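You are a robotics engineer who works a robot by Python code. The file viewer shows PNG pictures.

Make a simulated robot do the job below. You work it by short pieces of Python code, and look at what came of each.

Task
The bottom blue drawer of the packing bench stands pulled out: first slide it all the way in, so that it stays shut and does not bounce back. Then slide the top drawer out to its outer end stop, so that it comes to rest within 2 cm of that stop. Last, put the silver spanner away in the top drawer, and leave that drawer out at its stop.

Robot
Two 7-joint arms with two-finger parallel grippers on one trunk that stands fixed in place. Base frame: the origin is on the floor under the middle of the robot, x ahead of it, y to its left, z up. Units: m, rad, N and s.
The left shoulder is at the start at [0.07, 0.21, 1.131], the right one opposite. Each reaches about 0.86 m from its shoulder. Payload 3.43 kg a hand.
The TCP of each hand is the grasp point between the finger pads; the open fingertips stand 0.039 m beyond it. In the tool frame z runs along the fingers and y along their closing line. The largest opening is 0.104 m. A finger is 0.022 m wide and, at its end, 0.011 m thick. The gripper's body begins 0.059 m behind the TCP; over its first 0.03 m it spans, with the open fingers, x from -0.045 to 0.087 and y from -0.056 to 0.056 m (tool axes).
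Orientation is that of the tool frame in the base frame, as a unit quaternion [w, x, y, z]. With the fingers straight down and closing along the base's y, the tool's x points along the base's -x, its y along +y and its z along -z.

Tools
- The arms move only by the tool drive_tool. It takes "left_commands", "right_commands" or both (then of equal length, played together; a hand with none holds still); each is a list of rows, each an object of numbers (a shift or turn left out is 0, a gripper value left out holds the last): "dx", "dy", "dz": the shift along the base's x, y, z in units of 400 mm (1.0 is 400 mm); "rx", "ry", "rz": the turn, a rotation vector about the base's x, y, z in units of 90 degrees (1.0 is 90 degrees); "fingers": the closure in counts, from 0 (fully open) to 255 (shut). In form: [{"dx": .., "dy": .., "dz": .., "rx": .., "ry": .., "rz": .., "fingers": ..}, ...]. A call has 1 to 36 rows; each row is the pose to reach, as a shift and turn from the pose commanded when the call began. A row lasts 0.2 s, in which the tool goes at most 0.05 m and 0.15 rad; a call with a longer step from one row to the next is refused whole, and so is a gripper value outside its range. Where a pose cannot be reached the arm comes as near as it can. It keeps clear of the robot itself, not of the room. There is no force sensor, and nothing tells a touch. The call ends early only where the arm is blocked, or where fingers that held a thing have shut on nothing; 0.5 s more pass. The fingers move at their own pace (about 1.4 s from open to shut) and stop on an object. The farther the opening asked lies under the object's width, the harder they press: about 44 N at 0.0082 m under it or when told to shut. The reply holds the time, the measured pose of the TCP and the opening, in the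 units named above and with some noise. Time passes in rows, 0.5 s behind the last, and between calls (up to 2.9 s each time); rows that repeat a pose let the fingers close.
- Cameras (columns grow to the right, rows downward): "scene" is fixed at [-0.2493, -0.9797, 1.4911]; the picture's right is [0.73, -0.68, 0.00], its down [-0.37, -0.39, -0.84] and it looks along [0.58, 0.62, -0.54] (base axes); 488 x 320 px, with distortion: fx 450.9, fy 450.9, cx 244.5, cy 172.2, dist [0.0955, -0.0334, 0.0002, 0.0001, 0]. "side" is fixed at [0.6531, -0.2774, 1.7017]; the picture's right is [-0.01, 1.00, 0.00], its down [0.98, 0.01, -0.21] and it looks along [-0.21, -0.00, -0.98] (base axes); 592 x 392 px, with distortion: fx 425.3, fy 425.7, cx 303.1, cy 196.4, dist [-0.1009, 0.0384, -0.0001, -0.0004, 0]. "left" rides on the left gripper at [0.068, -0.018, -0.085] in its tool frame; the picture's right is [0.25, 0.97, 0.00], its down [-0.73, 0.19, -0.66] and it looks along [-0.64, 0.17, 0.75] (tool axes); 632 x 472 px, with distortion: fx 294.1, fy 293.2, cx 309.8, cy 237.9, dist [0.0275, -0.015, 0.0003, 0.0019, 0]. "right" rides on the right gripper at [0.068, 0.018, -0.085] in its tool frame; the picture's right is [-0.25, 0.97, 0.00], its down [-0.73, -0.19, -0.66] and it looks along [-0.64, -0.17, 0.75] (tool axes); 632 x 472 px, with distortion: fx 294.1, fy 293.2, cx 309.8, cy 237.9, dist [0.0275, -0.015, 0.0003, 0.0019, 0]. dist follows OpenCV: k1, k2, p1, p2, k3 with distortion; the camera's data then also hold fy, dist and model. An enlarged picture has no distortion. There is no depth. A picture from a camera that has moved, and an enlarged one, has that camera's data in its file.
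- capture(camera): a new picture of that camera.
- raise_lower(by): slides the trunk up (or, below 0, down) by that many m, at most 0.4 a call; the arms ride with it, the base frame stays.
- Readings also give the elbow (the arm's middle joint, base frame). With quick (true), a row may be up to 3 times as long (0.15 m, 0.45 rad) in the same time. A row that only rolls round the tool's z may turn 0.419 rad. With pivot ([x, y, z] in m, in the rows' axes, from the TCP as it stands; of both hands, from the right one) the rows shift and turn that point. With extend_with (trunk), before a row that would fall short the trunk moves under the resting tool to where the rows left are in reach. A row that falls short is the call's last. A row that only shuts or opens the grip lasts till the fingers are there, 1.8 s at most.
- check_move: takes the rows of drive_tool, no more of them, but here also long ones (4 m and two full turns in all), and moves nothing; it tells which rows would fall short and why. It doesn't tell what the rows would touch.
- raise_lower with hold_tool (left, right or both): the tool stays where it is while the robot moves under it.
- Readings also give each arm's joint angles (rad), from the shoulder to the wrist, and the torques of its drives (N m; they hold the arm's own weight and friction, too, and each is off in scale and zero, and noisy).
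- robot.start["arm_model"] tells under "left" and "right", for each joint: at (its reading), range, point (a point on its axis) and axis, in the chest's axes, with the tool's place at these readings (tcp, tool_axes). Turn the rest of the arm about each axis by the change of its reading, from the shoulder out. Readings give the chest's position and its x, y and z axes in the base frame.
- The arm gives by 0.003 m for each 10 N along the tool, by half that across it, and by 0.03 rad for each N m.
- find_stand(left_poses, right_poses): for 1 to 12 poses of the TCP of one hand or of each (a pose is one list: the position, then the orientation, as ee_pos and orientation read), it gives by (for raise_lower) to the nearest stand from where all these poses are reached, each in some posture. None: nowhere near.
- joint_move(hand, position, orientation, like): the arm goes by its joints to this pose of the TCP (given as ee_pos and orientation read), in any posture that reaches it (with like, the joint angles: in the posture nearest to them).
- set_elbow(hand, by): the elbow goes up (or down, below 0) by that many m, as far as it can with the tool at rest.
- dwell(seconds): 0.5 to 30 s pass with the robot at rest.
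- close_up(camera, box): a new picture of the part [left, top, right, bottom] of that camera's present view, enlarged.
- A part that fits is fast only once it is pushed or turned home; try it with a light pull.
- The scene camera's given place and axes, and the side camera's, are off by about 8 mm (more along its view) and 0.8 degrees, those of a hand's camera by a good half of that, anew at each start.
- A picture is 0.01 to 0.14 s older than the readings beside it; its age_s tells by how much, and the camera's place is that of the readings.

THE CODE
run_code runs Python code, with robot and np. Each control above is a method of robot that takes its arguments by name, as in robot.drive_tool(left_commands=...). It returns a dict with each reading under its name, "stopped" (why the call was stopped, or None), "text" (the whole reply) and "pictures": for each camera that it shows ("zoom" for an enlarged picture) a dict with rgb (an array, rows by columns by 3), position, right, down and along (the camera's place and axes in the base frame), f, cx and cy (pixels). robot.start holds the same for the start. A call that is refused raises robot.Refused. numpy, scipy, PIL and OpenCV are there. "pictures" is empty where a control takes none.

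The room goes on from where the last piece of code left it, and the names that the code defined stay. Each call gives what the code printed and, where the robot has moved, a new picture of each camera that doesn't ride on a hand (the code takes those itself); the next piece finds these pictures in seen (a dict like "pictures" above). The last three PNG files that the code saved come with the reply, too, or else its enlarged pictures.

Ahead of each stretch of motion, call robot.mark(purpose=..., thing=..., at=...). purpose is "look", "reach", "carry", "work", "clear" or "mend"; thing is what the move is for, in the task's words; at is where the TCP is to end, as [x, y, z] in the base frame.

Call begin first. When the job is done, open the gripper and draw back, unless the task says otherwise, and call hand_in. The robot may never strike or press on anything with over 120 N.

Request:
begin()

```text
The code runs in /workdir/runs/start0.
time_s: 0.0
left_ee_pos: [0.5144, -0.0108, 1.1128]
left_orientation: [0.0, 0.0, 1.0, 0.0]
left_gripper_width: 0.1044
left_joint angles: [2.307, -0.052, -1.955, 1.234, -1.461, 0.824, 2.758]
left_joint torques: [19.56, 5.75, 3.23, -4.71, 0.16, 0.3, 0.04]
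left_elbow: [0.3399, 0.1625, 1.3608]
right_ee_pos: [0.4198, -0.4558, 1.0125]
right_orientation: [0.0, 0.0, 1.0, -0.001]
right_gripper_width: 0.1039
right_joint angles: [-0.363, 2.283, 0.215, 1.841, -1.14, 0.564, 2.18]
right_joint torques: [11.58, 12.22, 5.66, -4.24, -0.06, -0.01, -0.01]
right_elbow: [0.1791, -0.4762, 1.3427]
trunk travel left (down, up): [-0.626, 0.314]
chest position: [0.0034, -0.0032, 1.1304]
chest axes: [[1.0, 0.0002, -0.0036], [-0.0002, 1.0, 0.0021], [0.0036, -0.0021, 1.0]]
at 0 s; pictures: scene, side
```

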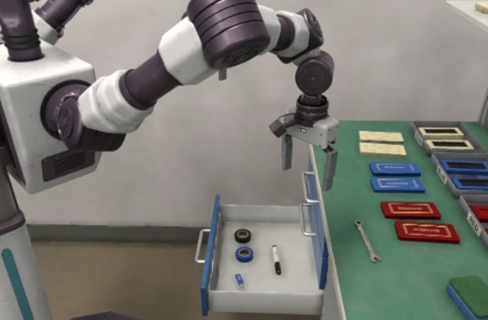

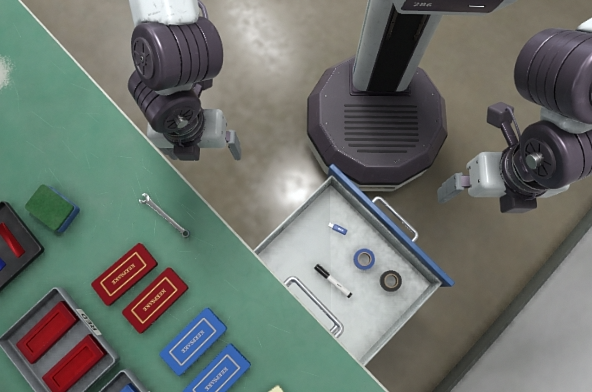

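```python
from PIL import Image
import cv2
print(robot.start.keys())
print(robot.start['arm_model'])
for c in ['scene','side','left','right']:
    r=robot.capture(camera=c)
    p=r['pictures'][c]
    print(c,{k:v for k,v in p.items() if k!='rgb'})
    im=Image.fromarray(p['rgb']); im=im.resize((im.width*2,im.height*2),Image.LANCZOS); im.save(f'{c}0.png')
```

```text
dict_keys(['stopped', 'text', 'time_s', 'left_ee_pos', 'left_orientation', 'left_gripper_width', 'left_joint angles', 'left_joint torques', 'left_elbow', 'right_ee_pos', 'right_orientation', 'right_gripper_width', 'right_joint angles', 'right_joint torques', 'right_elbow', 'trunk travel left (down, up)', 'chest position', 'chest axes', 'pictures', 'arm_model'])
{'left': {'at': [2.3068, -0.05306, -1.95494, 1.23412, -1.46084, 0.82432, 2.7571], 'range': [[-1.15192, 2.96706], [-0.40143, 2.56563], [-2.56563, 2.56563], [0.03491, 2.51327], [-1.46608, 1.46608], [-2.00713, 2.00713], [-3.00197, 3.00197]], 'point': [[0.0659, 0.1412, 0.0002], [0.0659, 0.2119, 0.0], [0.1445, 0.2064, 0.0718], [0.3344, 0.1654, 0.2298], [0.4533, -0.0257, 0.2368], [0.5052, -0.005, 0.1857], [0.5055, -0.0052, 0.1307]], 'axis': [[0.0, -1.0, 0.0021], [-0.674, 0.0015, 0.7387], [-0.7377, 0.0517, -0.6732], [0.6396, 0.3729, -0.6722], [-0.6248, -0.2573, -0.7372], [-0.3749, 0.927, -0.0057], [-0.0064, 0.0036, 1.0]], 'slides': [False, False, False, False, False, False, False], 'tcp': [0.5065, -0.0057, -0.0138], 'tool_axes': [[-1.0, 0.0001, -0.0064], [0.0001, 1.0, -0.0036], [0.0064, -0.0036, -1.0]]}, 'right': {'at': [-0.36355, 2.28254, 0.21502, 1.84062, -1.13883, 0.56322, 2.18009], 'range': [[-1.15192, 2.96706], [-0.40143, 2.56563], [-2.56563, 2.56563], [0.03491, 2.51327], [-1.46608, 1.46608], [-2.00713, 2.00713], [-3.00197, 3.00197]], 'point': [[0.0659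, -0.1365, 0.0008], [0.0659, -0.2072, 0.0009], [0.0904, -0.2877, 0.0662], [0.1771, -0.4714, 0.2127], [0.3868, -0.4175, 0.1511], [0.4104, -0.4509, 0.0873], [0.4107, -0.4511, 0.0323]], 'axis': [[0.0, -1.0, 0.0021], [-0.9359, 0.0007, 0.3522], [0.2301, -0.7559, 0.6129], [0.0609, 0.6397, 0.7662], [0.4806, -0.6915, 0.5392], [0.82, 0.5724, 0.0033], [0.0063, -0.0033, -1.0]], 'slides': [False, False, False, False, False, False, False], 'tcp': [0.4116, -0.4515, -0.1122], 'tool_axes': [[-1.0, -0.0002, -0.0063], [-0.0002, 1.0, -0.0033], [0.0063, -0.0033, -1.0]]}}
scene {'position': array([-0.2493, -0.9797,  1.4911]), 'right': array([ 0.73  , -0.6834,  0.    ]), 'down': array([-0.3673, -0.3923, -0.8433]), 'along': array([ 0.5764,  0.6156, -0.5374]), 'f': 450.9, 'cx': 244.5, 'cy': 172.2, 'fy': 450.9, 'dist': array([ 0.0955, -0.0334,  0.0002,  0.0001,  0.    ]), 'model': 'radial', 'age_s': 0.102}
side {'position': array([ 0.6531, -0.2774,  1.7017]), 'right': array([-0.0109,  0.9999,  0.    ]), 'down': array([ 0.9771,  0.0106, -0.2126]), 'along': array([-0.2126, -0.0023, -0.9771]), 'f': 425.3, 'cx': 303.1, 'cy': 196.4, 'fy': 425.7, 'dist': array([-1.009e-01,  3.840e-02, -1.000e-04, -4.000e-04,  0.000e+00]), 'model': 'radial', 'age_s': 0.096}
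left {'position': array([ 0.4467, -0.0297,  1.1992]), 'right': array([-2.519e-01,  9.678e-01,  8.000e-04]), 'down': array([0.7301, 0.1895, 0.6566]), 'along': array([ 0.6352,  0.1659, -0.7543]), 'f': 294.1, 'cx': 309.8, 'cy': 237.9, 'fy': 293.2, 'dist': array([ 0.0275, -0.015 ,  0.0003,  0.0019,  0.    ]), 'model': 'radial', 'age_s': 0.101}
right {'position': array([ 0.3514, -0.439 ,  1.0981]), 'right': array([ 2.525e-01,  9.676e-01, -8.000e-04]), 'down': array([ 0.73  , -0.1899,  0.6565]), 'along': array([ 0.635 , -0.1663, -0.7544]), 'f': 294.1, 'cx': 309.8, 'cy': 237.9, 'fy': 293.2, 'dist': array([ 0.0275, -0.015 ,  0.0003,  0.0019,  0.    ]), 'model': 'radial', 'age_s': 0.102}
at 0 s; pictures: side0.png, left0.png, right0.png
```

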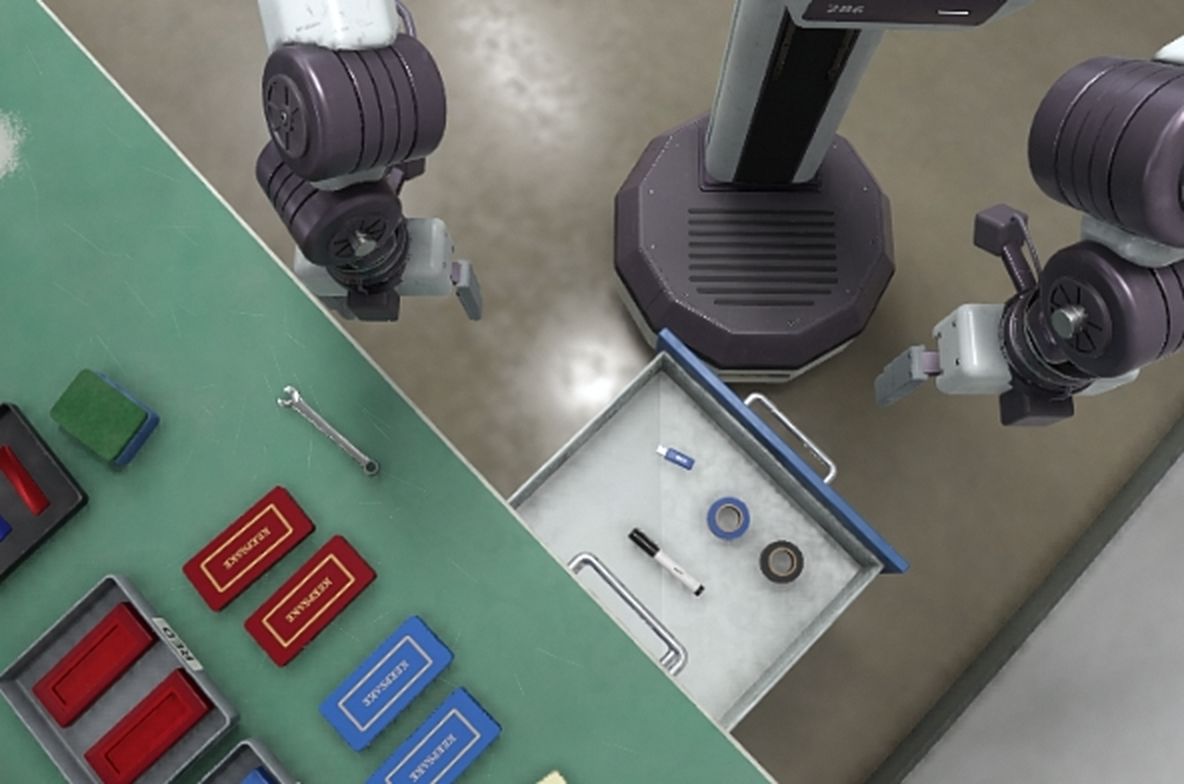

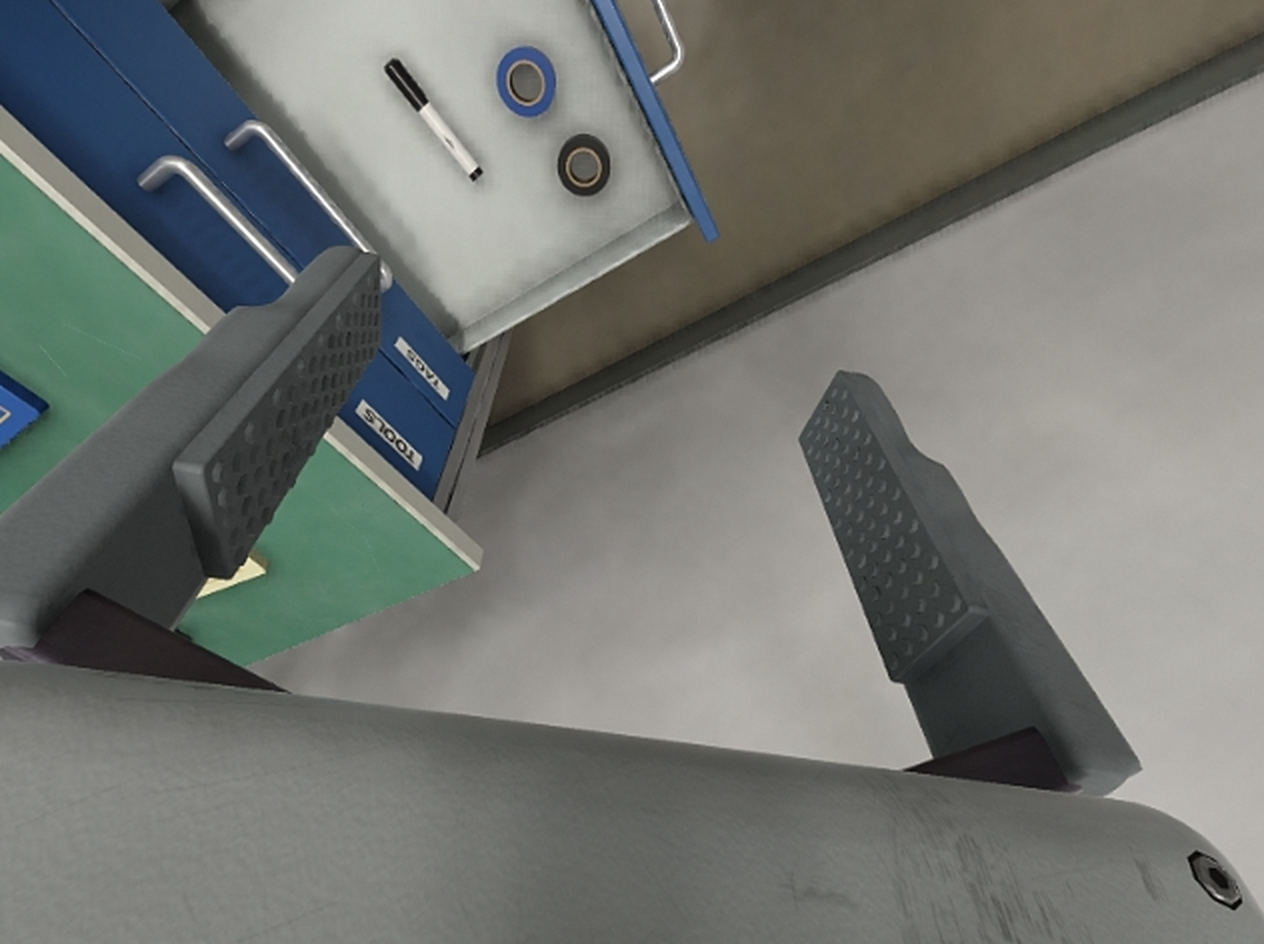

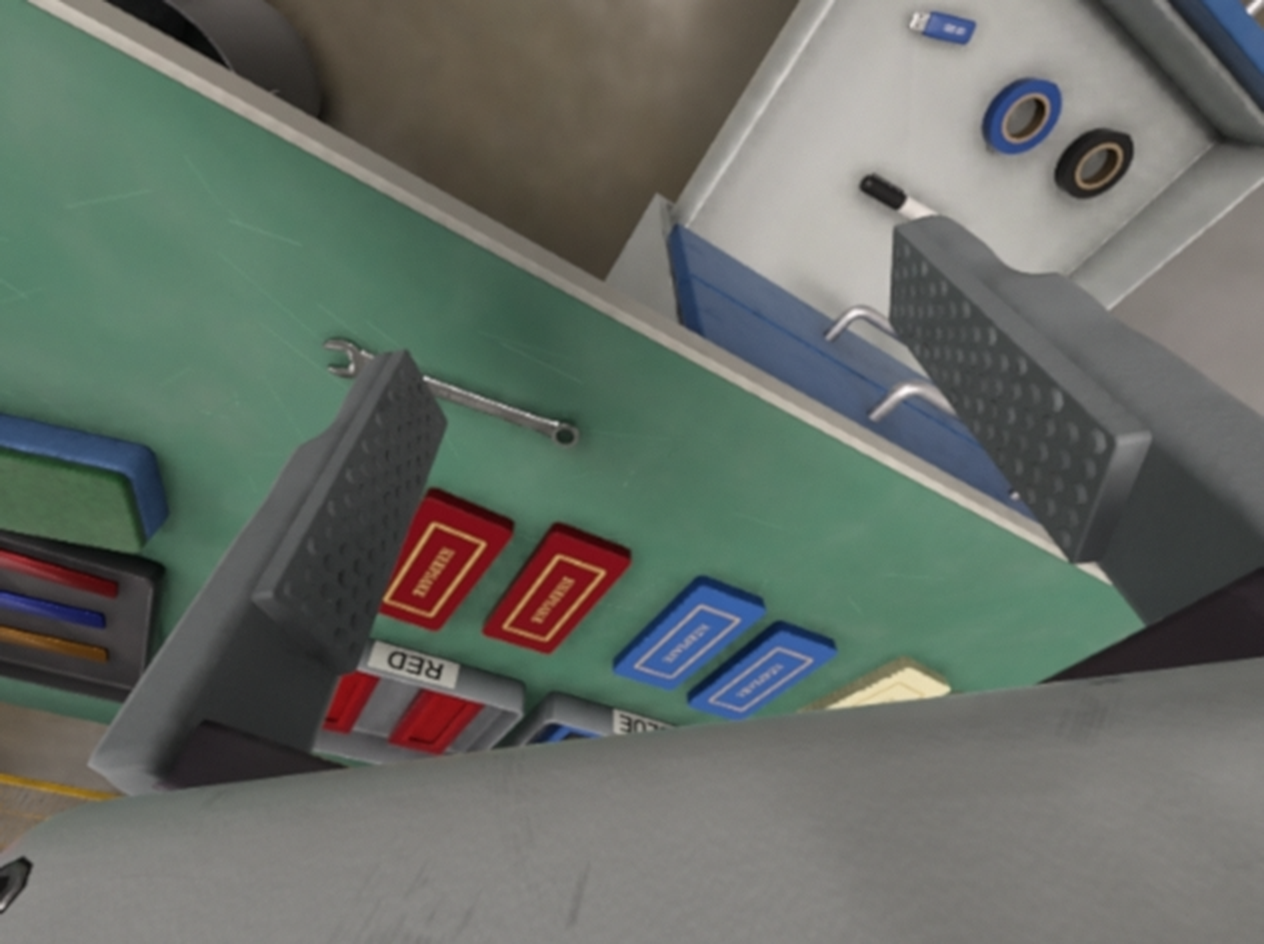

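```python
P0={c:robot.capture(camera=c)['pictures'][c] for c in ['scene','side','left','right']}
Z={}
def zoom(name,cam,box):
    r=robot.close_up(camera=cam,box=box)
    p=r['pictures']['zoom']; Z[name]=p
    Image.fromarray(p['rgb']).save(name+'.png')
    print(name,p['rgb'].shape,{k:v for k,v in p.items() if k!='rgb'})
    return p
zoom('z_scene_dr','scene',[180,160,340,320])
zoom('z_side_dr','side',[245,150,465,380])
zoom('z_scene_sp','scene',[290,150,410,280])
```

```text
z_scene_dr (321, 488, 3) {'position': array([-0.2493, -0.9797,  1.4911]), 'right': array([ 0.73  , -0.6834,  0.    ]), 'down': array([-0.3673, -0.3923, -0.8433]), 'along': array([ 0.5764,  0.6156, -0.5374]), 'f': 913.0, 'cx': 212.8, 'cy': 24.6, 'age_s': 0.102}
z_side_dr (393, 592, 3) {'position': array([ 0.6531, -0.2774,  1.7017]), 'right': array([-0.0109,  0.9999,  0.    ]), 'down': array([ 0.9771,  0.0106, -0.2126]), 'along': array([-0.2126, -0.0023, -0.9771]), 'f': 706.0, 'cx': 206.3, 'cy': 78.1, 'age_s': 0.096}
z_scene_sp (321, 488, 3) {'position': array([-0.2493, -0.9797,  1.4911]), 'right': array([ 0.73  , -0.6834,  0.    ]), 'down': array([-0.3673, -0.3923, -0.8433]), 'along': array([ 0.5764,  0.6156, -0.5374]), 'f': 1119.7, 'cx': -15.3, 'cy': 55.0, 'age_s': 0.102}
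at 0 s; pictures: z_scene_dr.png, z_side_dr.png, z_scene_sp.png
```

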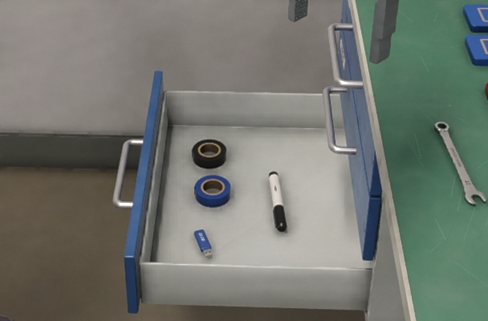

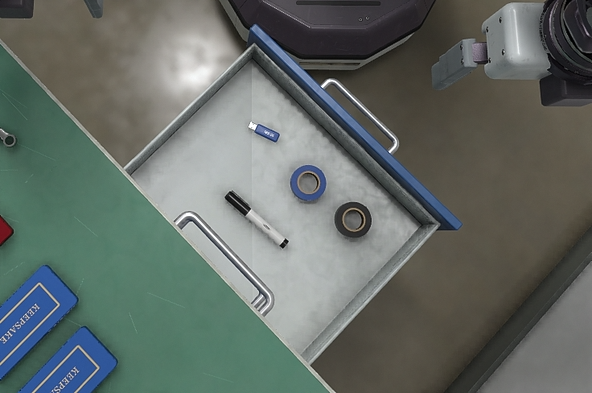

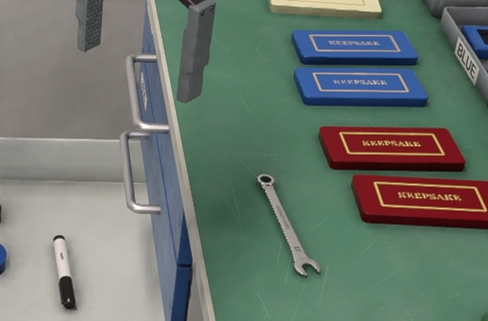

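```python
def ray(p,u,v):
    if 'dist' in p:
        K=np.array([[p['f'],0,p['cx']],[0,p.get('fy',p['f']),p['cy']],[0,0,1]])
        x,y=cv2.undistortPoints(np.array([[[u,v]]],float),K,np.array(p['dist'],float))[0,0]
    else:
        x=(u-p['cx'])/p['f']; y=(v-p['cy'])/p['f']
    d=np.array(p['right'])*x+np.array(p['down'])*y+np.array(p['along'])
    return np.array(p['position']),d/np.linalg.norm(d)
def proj(p,X):
    X=np.atleast_2d(X)-np.array(p['position'])
    c=np.stack([X@p['right'],X@p['down'],X@p['along']],1)
    if 'dist' in p:
        K=np.array([[p['f'],0,p['cx']],[0,p.get('fy',p['f']),p['cy']],[0,0,1]])
        return cv2.projectPoints(c,np.zeros(3),np.zeros(3),K,np.array(p['dist'],float))[0][:,0]
    return c[:,:2]/c[:,2:]*p['f']+[p['cx'],p['cy']]
def tri(obs):
    A=np.zeros((3,3));b=np.zeros(3);R=[]
    for p,u,v in obs:
        o,d=ray(p,u,v);M=np.eye(3)-np.outer(d,d);A+=M;b+=M@o;R.append((o,M))
    X=np.linalg.solve(A,b)
    return X.round(4),[round(float(np.linalg.norm(M@(X-o))),4) for o,M in R]
def onz(p,u,v,z):
    o,d=ray(p,u,v);return o+d*(z-o[2])/d[2]
def zoom(name,cam,box,s=2):
    r=robot.close_up(camera=cam,box=box)
    p=r['pictures']['zoom']; Z[name]=p
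    im=Image.fromarray(p['rgb']); im.resize((im.width*s,im.height*s),Image.LANCZOS).save(name+'.png')
    print(name,p['rgb'].shape,p['f'],p['cx'],p['cy'])
    return p
zoom('a','scene',[180,185,260,320])
zoom('b','side',[320,155,465,295])
zoom('c','scene',[280,150,390,270])
```

```text
a (321, 488, 3) 1083.9 302.6 -30.8
b (393, 592, 3) 1171.2 45.1 115.7
c (321, 488, 3) 1211.7 2.8 59.5
at 0 s; pictures: a.png, b.png, c.png
```

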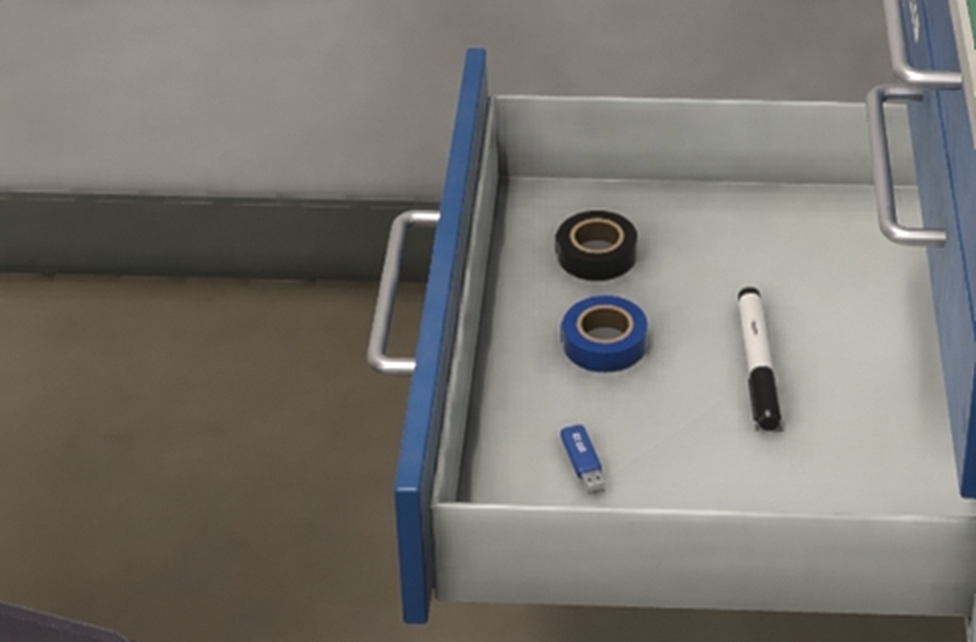

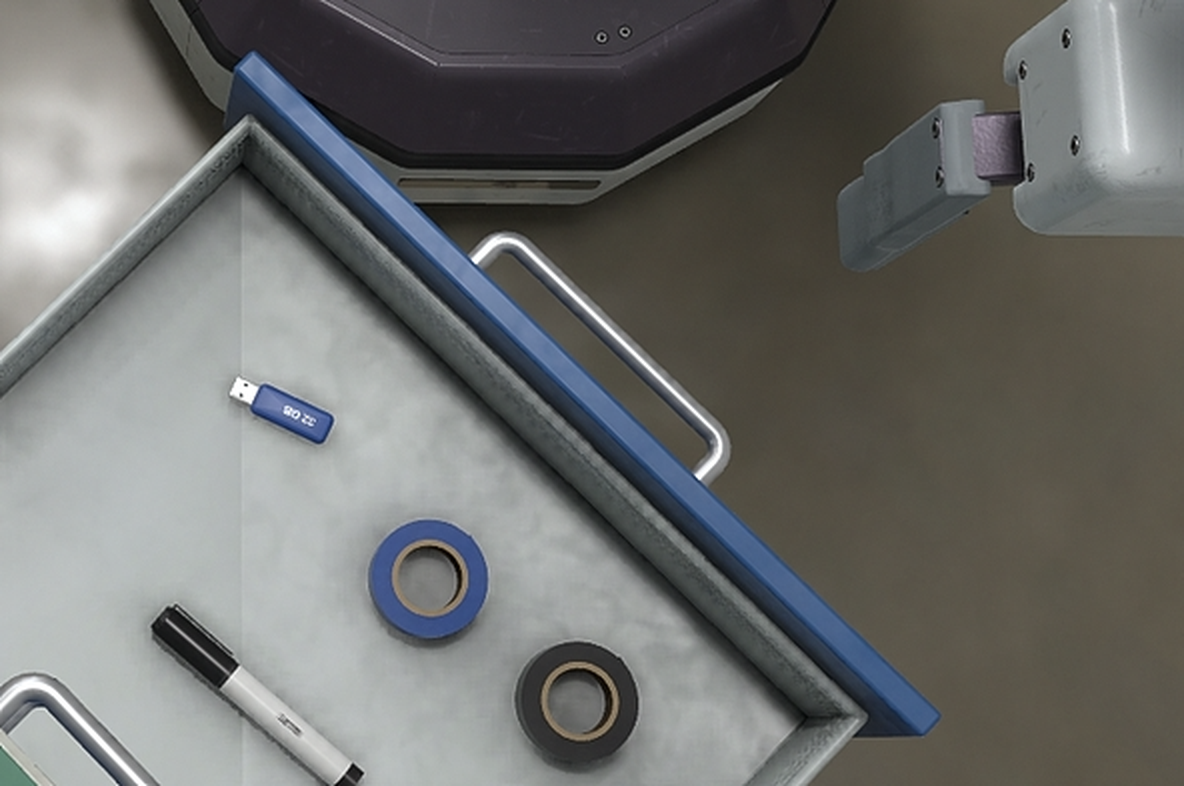

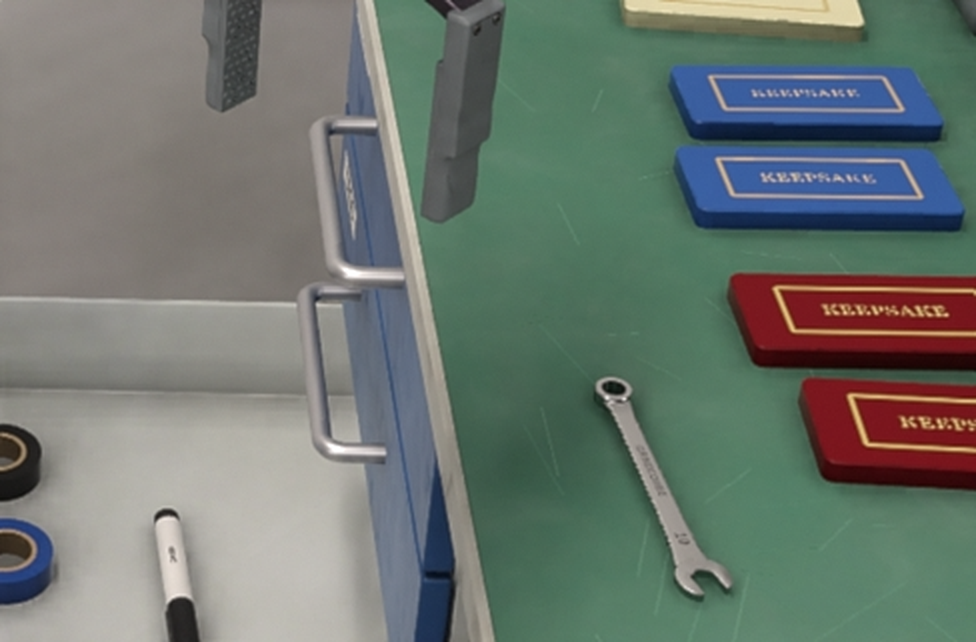

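```python
zoom('d','side',[250,240,380,375])
zoom('e','side',[120,175,220,255])
zoom('f','left',[40,0,380,240])
```

```text
d (393, 592, 3) 1205.2 261.3 -123.7
e (393, 592, 3) 2049.1 946.5 104.5
f (472, 632, 3) 547.2 501.6 448.8
at 0 s; pictures: d.png, e.png, f.png
```

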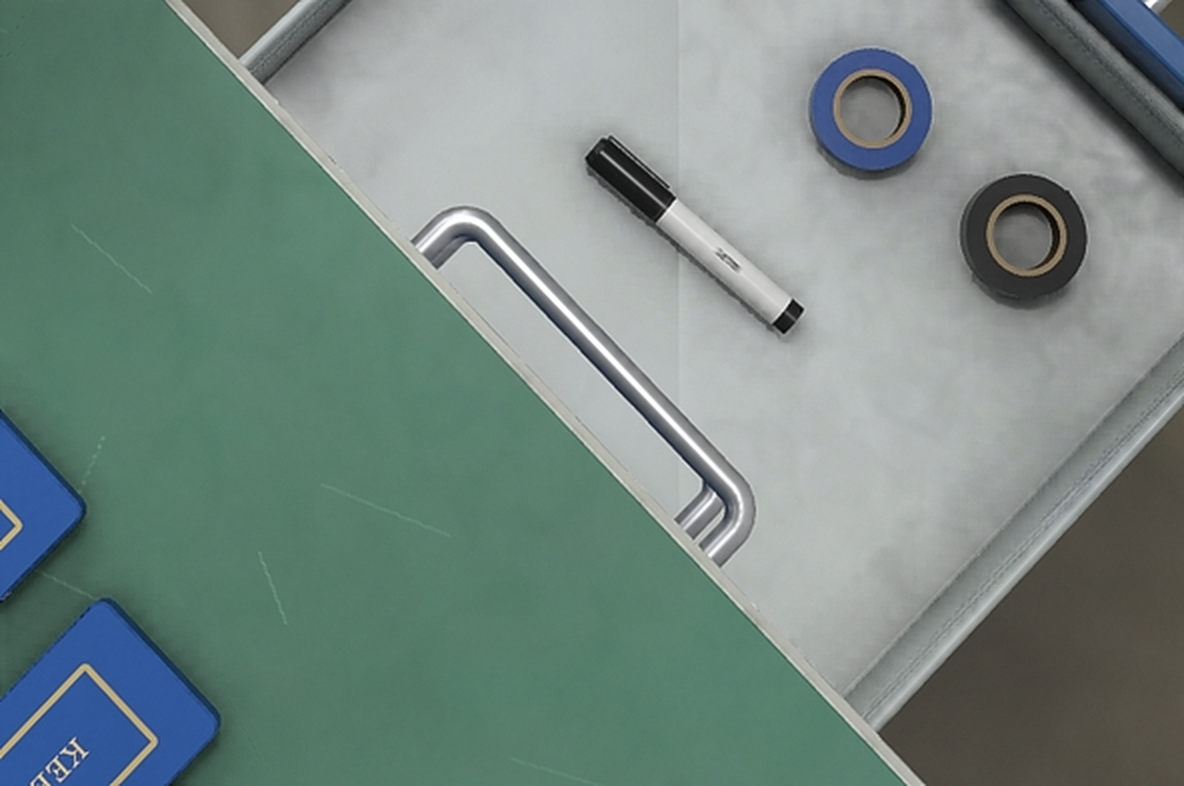

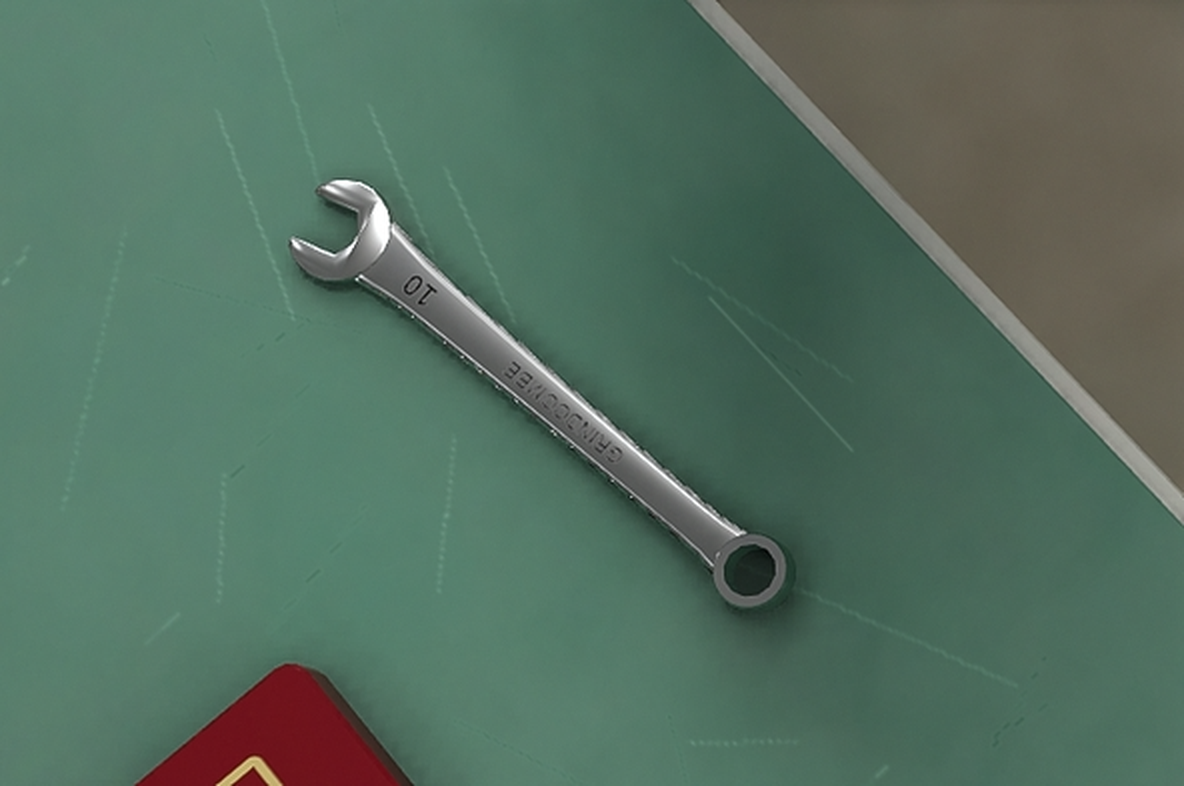

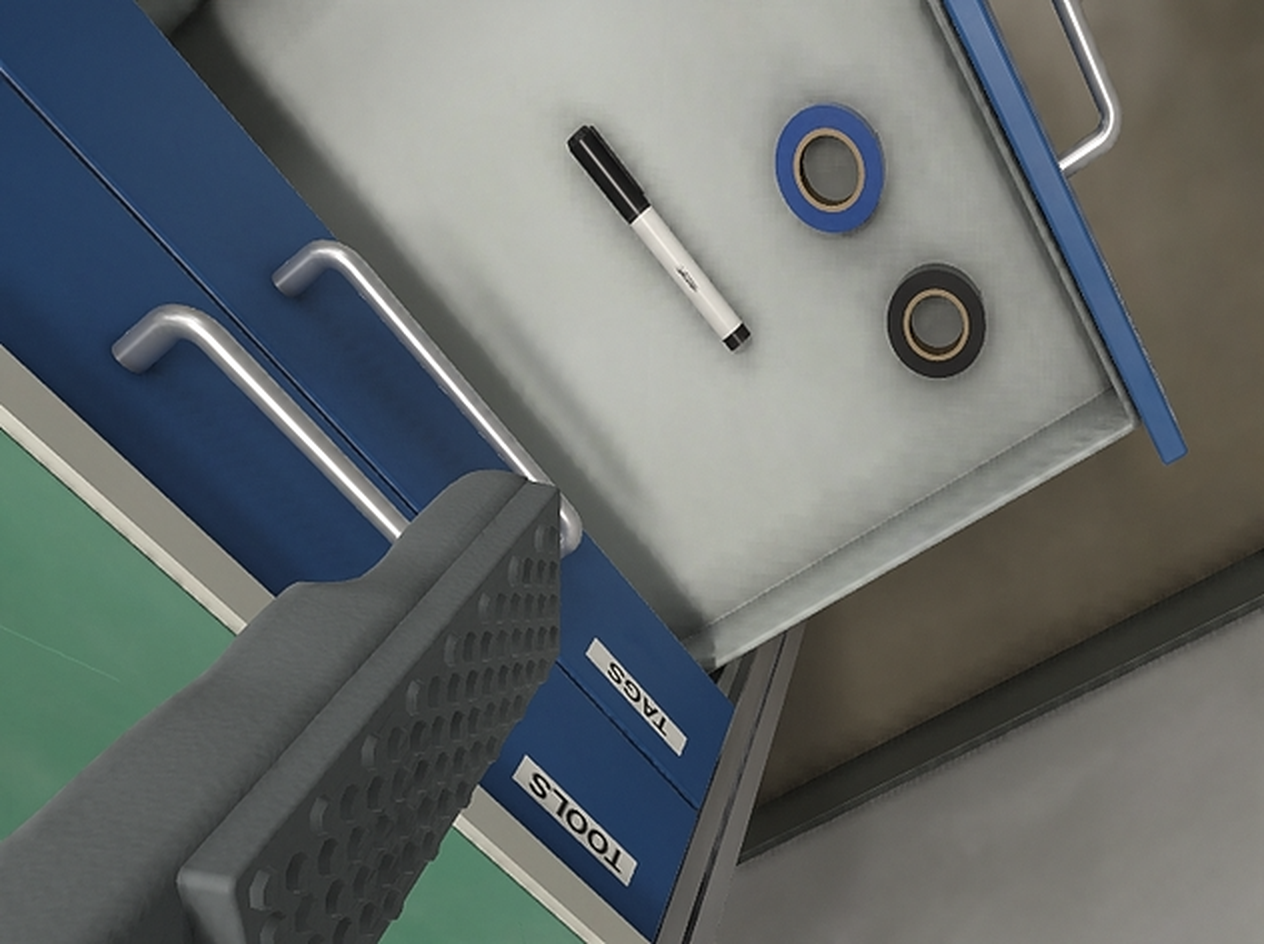

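```python
def o(name,U,V,s=2):
    p=Z[name] if name in Z else P0[name]
    return (p,(U+.5)/s-.5,(V+.5)/s-.5)
F={
 'blue':[o('a',604,322),o('b',430,578),o('f',829,169),o('right',1024,117)],
 'black':[o('a',597,235),o('b',579,701),o('f',936,324),o('right',1097,164)],
 'pen_j':[o('a',760,368),o('b',229,675),o('f',641,215),o('right',903,202)],
 'usb':[o('a',593,482),o('b',242,390),o('right',918,22)],
 'front_far':[o('a',476,50),o('b',932,724),o('f',1176,459)],
 'front_near':[o('a',407,487),o('b',245,62)],
 'hb_far':[o('a',404,218),o('b',722,451),o('f',1111,130)],
 'hb_near':[o('a',377,364),o('b',505,241)],
 'ht_near':[o('c',340,272),o('d',467,219),o('f',178,319),o('right',912,388)],
 'ht_far':[o('c',321,127),o('d',742,511)],
 'hm_near':[o('c',325,450),o('f',325,252),o('right',860,311)],
 'ring':[o('c',613,386),o('e',749,570),o('right',565,434)],
 'jaw':[o('c',700,570),o('e',350,238),o('right',349,357)],
}
for k,v in F.items(): print(k,tri(v), tri(v[:2]))
```

```text
blue (array([ 0.5669, -0.0973,  0.4078]), [0.0154, 0.0058, 0.01, 0.0169]) (array([ 0.5669, -0.0957,  0.3896]), [0.0073, 0.0073])
black (array([ 0.633 , -0.0173,  0.4058]), [0.0176, 0.0062, 0.0102, 0.0184]) (array([ 0.6335, -0.0152,  0.3853]), [0.0083, 0.0083])
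pen_j (array([ 0.6205, -0.2065,  0.4031]), [0.0149, 0.0055, 0.011, 0.0169]) (array([ 0.62  , -0.2061,  0.3848]), [0.006, 0.006])
usb (array([ 0.463 , -0.1917,  0.382 ]), [0.0133, 0.0063, 0.0146]) (array([ 0.4608, -0.1987,  0.3781]), [0.0069, 0.0069])
front_far (array([0.651 , 0.1435, 0.4775]), [0.0085, 0.0143, 0.0101]) (array([0.6461, 0.1449, 0.4749]), [0.0105, 0.0105])
front_near (array([ 0.3009, -0.2038,  0.4937]), [0.0069, 0.0069]) (array([ 0.3009, -0.2038,  0.4937]), [0.0069, 0.0069])
hb_far (array([0.5032, 0.0538, 0.4372]), [0.0061, 0.0113, 0.006]) (array([0.5009, 0.0564, 0.4353]), [0.0085, 0.0085])
hb_near (array([ 0.3865, -0.0583,  0.4397]), [0.0079, 0.0079]) (array([ 0.3865, -0.0583,  0.4397]), [0.0079, 0.0079])
ht_near (array([ 0.6314, -0.3057,  0.7176]), [0.0198, 0.0057, 0.013, 0.0169]) (array([ 0.6325, -0.3042,  0.6924]), [0.0044, 0.0044])
ht_far (array([ 0.7472, -0.1919,  0.6857]), [0.0049, 0.0049]) (array([ 0.7472, -0.1919,  0.6857]), [0.0049, 0.0049])
hm_near (array([ 0.6327, -0.3085,  0.5887]), [0.0179, 0.0127, 0.0201]) (array([ 0.6333, -0.3202,  0.5785]), [0.0099, 0.0099])
ring (array([ 0.5474, -0.5318,  0.8   ]), [0.0072, 0.0062, 0.0104]) (array([ 0.5421, -0.5349,  0.7956]), [0.0026, 0.0026])
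jaw (array([ 0.4706, -0.6301,  0.798 ]), [0.0034, 0.0047, 0.0059]) (array([ 0.4676, -0.6303,  0.7954]), [0.0024, 0.0024])
at 0 s; pictures: none, as the robot has not moved
```

```python
zoom('g','right',[300,0,632,260])
zoom('h','right',[130,140,480,400])
zoom('i','side',[80,110,290,392])
```

```text
g (472, 632, 3) 534.1 45.6 432.0
h (472, 632, 3) 535.2 325.6 178.4
i (393, 592, 3) 569.7 429.9 118.9
at 0 s; pictures: g.png, h.png, i.png
```

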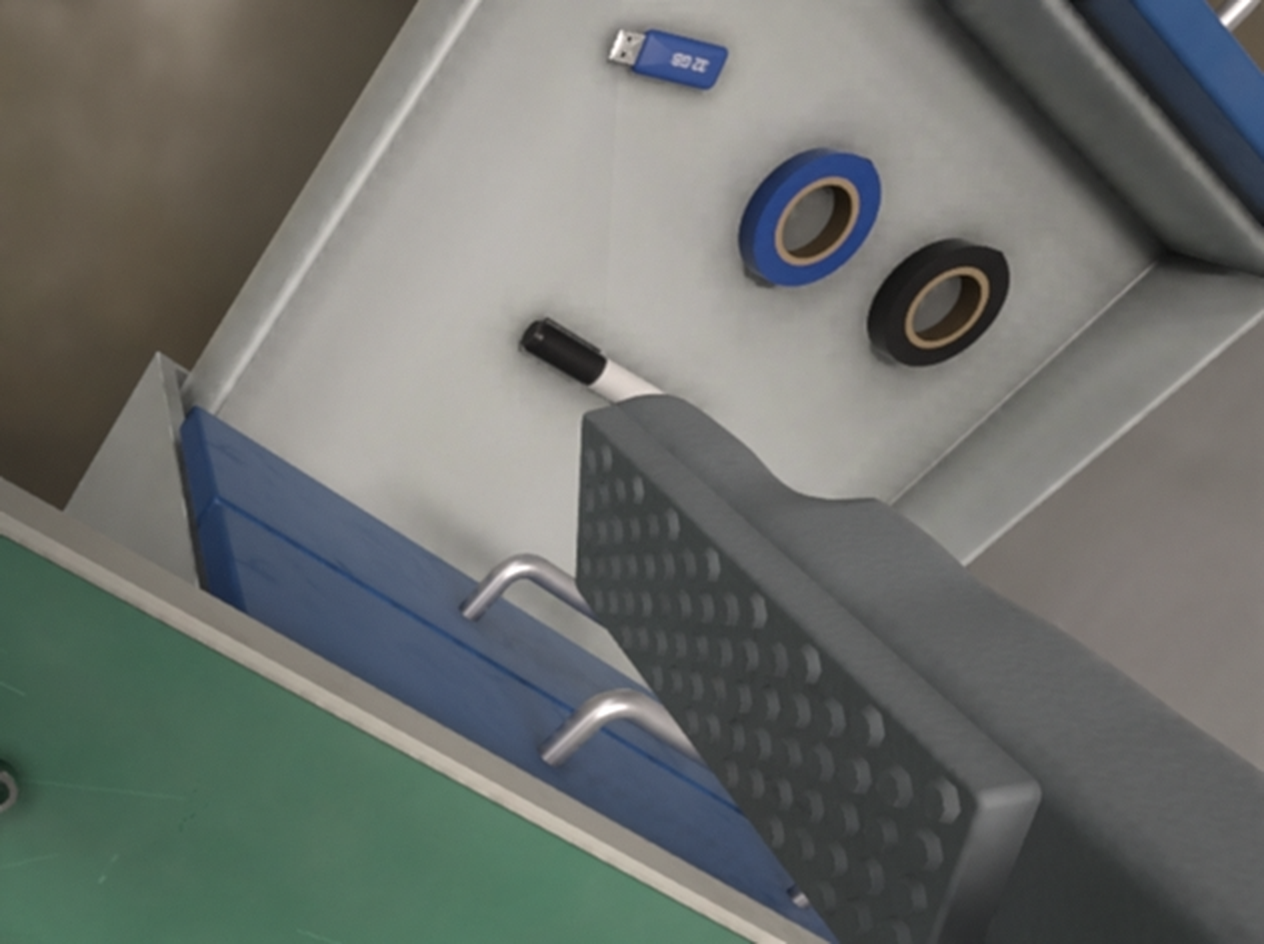

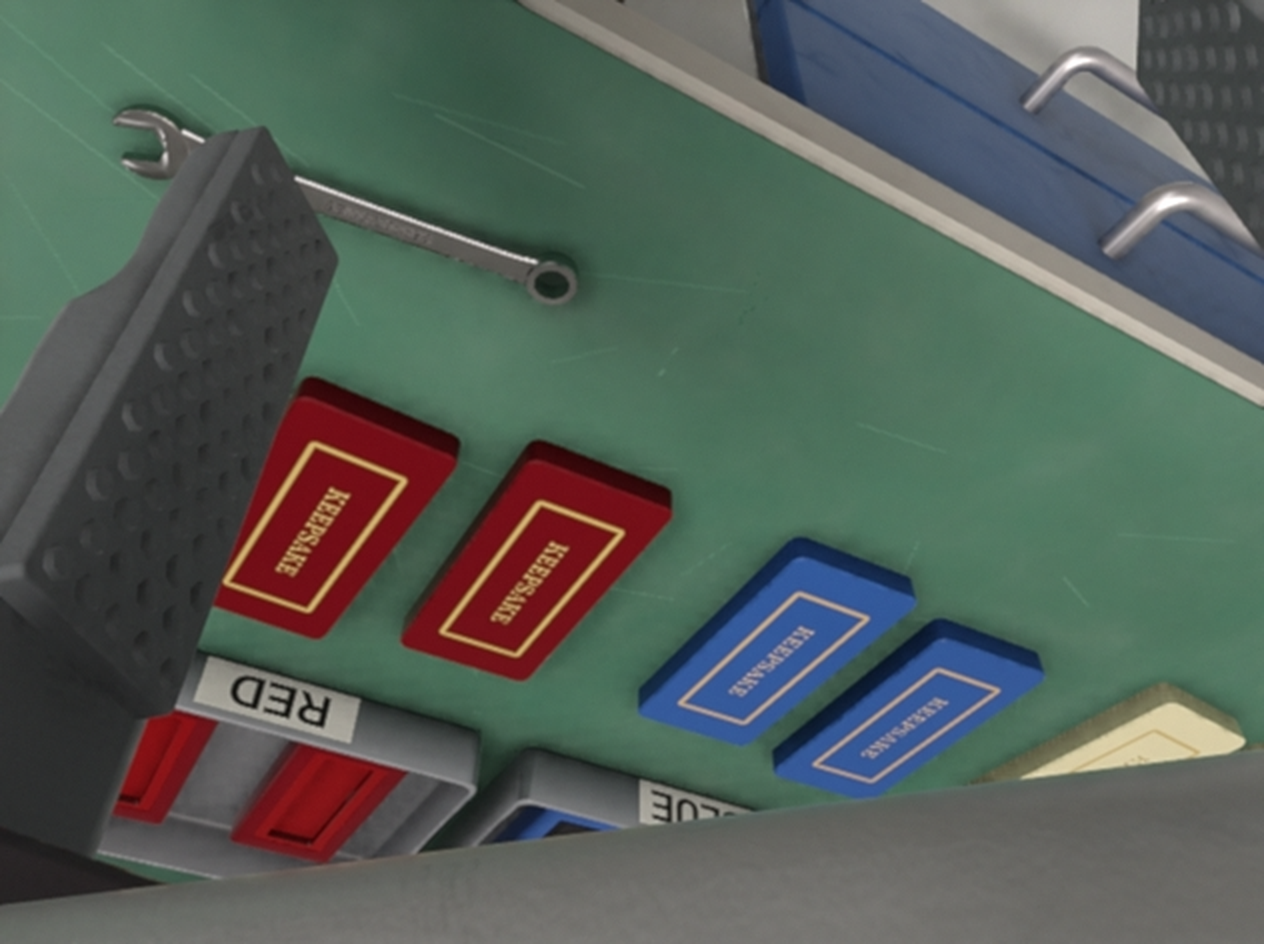

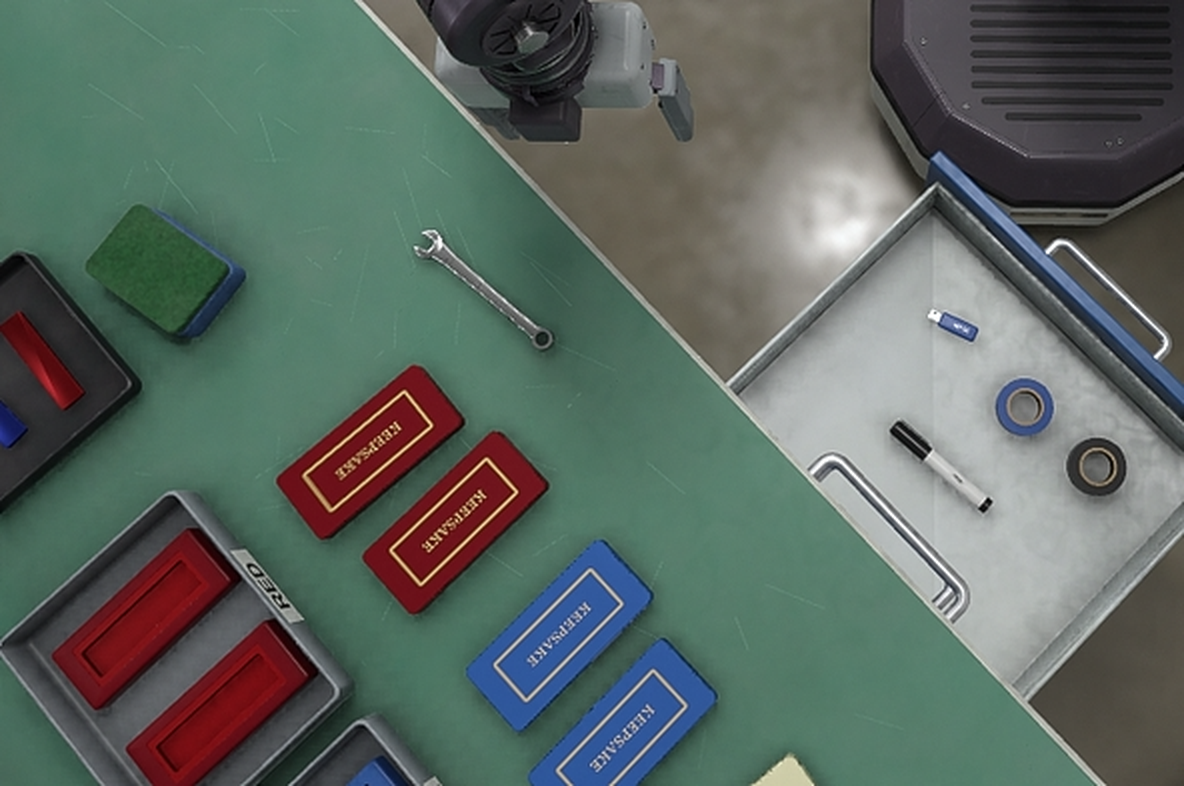

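```python
zoom('j','scene',[265,135,350,195])
zoom('k','side',[190,110,280,175])
zoom('l','side',[420,150,510,215])
tR=np.array(robot.start['right_ee_pos']); tL=np.array(robot.start['left_ee_pos'])
for n,t in (('j',tR),('k',tR),('l',tL)):
    for sy in (-1,1):
        for w in (0.052,0.063):
            print(n,sy,w,[(proj(Z[n],t+[sx*0.011,sy*w,-0.039])[0]*2+.5).round(0) for sx in (-1,1)])
```

```text
j (321, 488, 3) 2413.0 -91.8 199.0
k (393, 592, 3) 2534.9 705.6 519.8
l (393, 592, 3) 2511.6 -678.2 280.1
j -1 0.052 [array([621., 448.]), array([691., 406.])]
j -1 0.063 [array([665., 470.]), array([735., 428.])]
j 1 0.052 [array([231., 250.]), array([302., 214.])]
j 1 0.063 [array([193., 230.]), array([263., 195.])]
k -1 0.052 [array([-99., 467.]), array([-110.,  607.])]
k -1 0.063 [array([-172.,  466.]), array([-184.,  606.])]
k 1 0.052 [array([590., 474.]), array([584., 614.])]
k 1 0.063 [array([663., 475.]), array([657., 615.])]
l -1 0.052 [array([328., 479.]), array([339., 647.])]
l -1 0.063 [array([243., 478.]), array([252., 646.])]
l 1 0.052 [array([1139.,  487.]), array([1156.,  656.])]
l 1 0.063 [array([1225.,  488.]), array([1242.,  657.])]
at 0 s; pictures: j.png, k.png, l.png
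```

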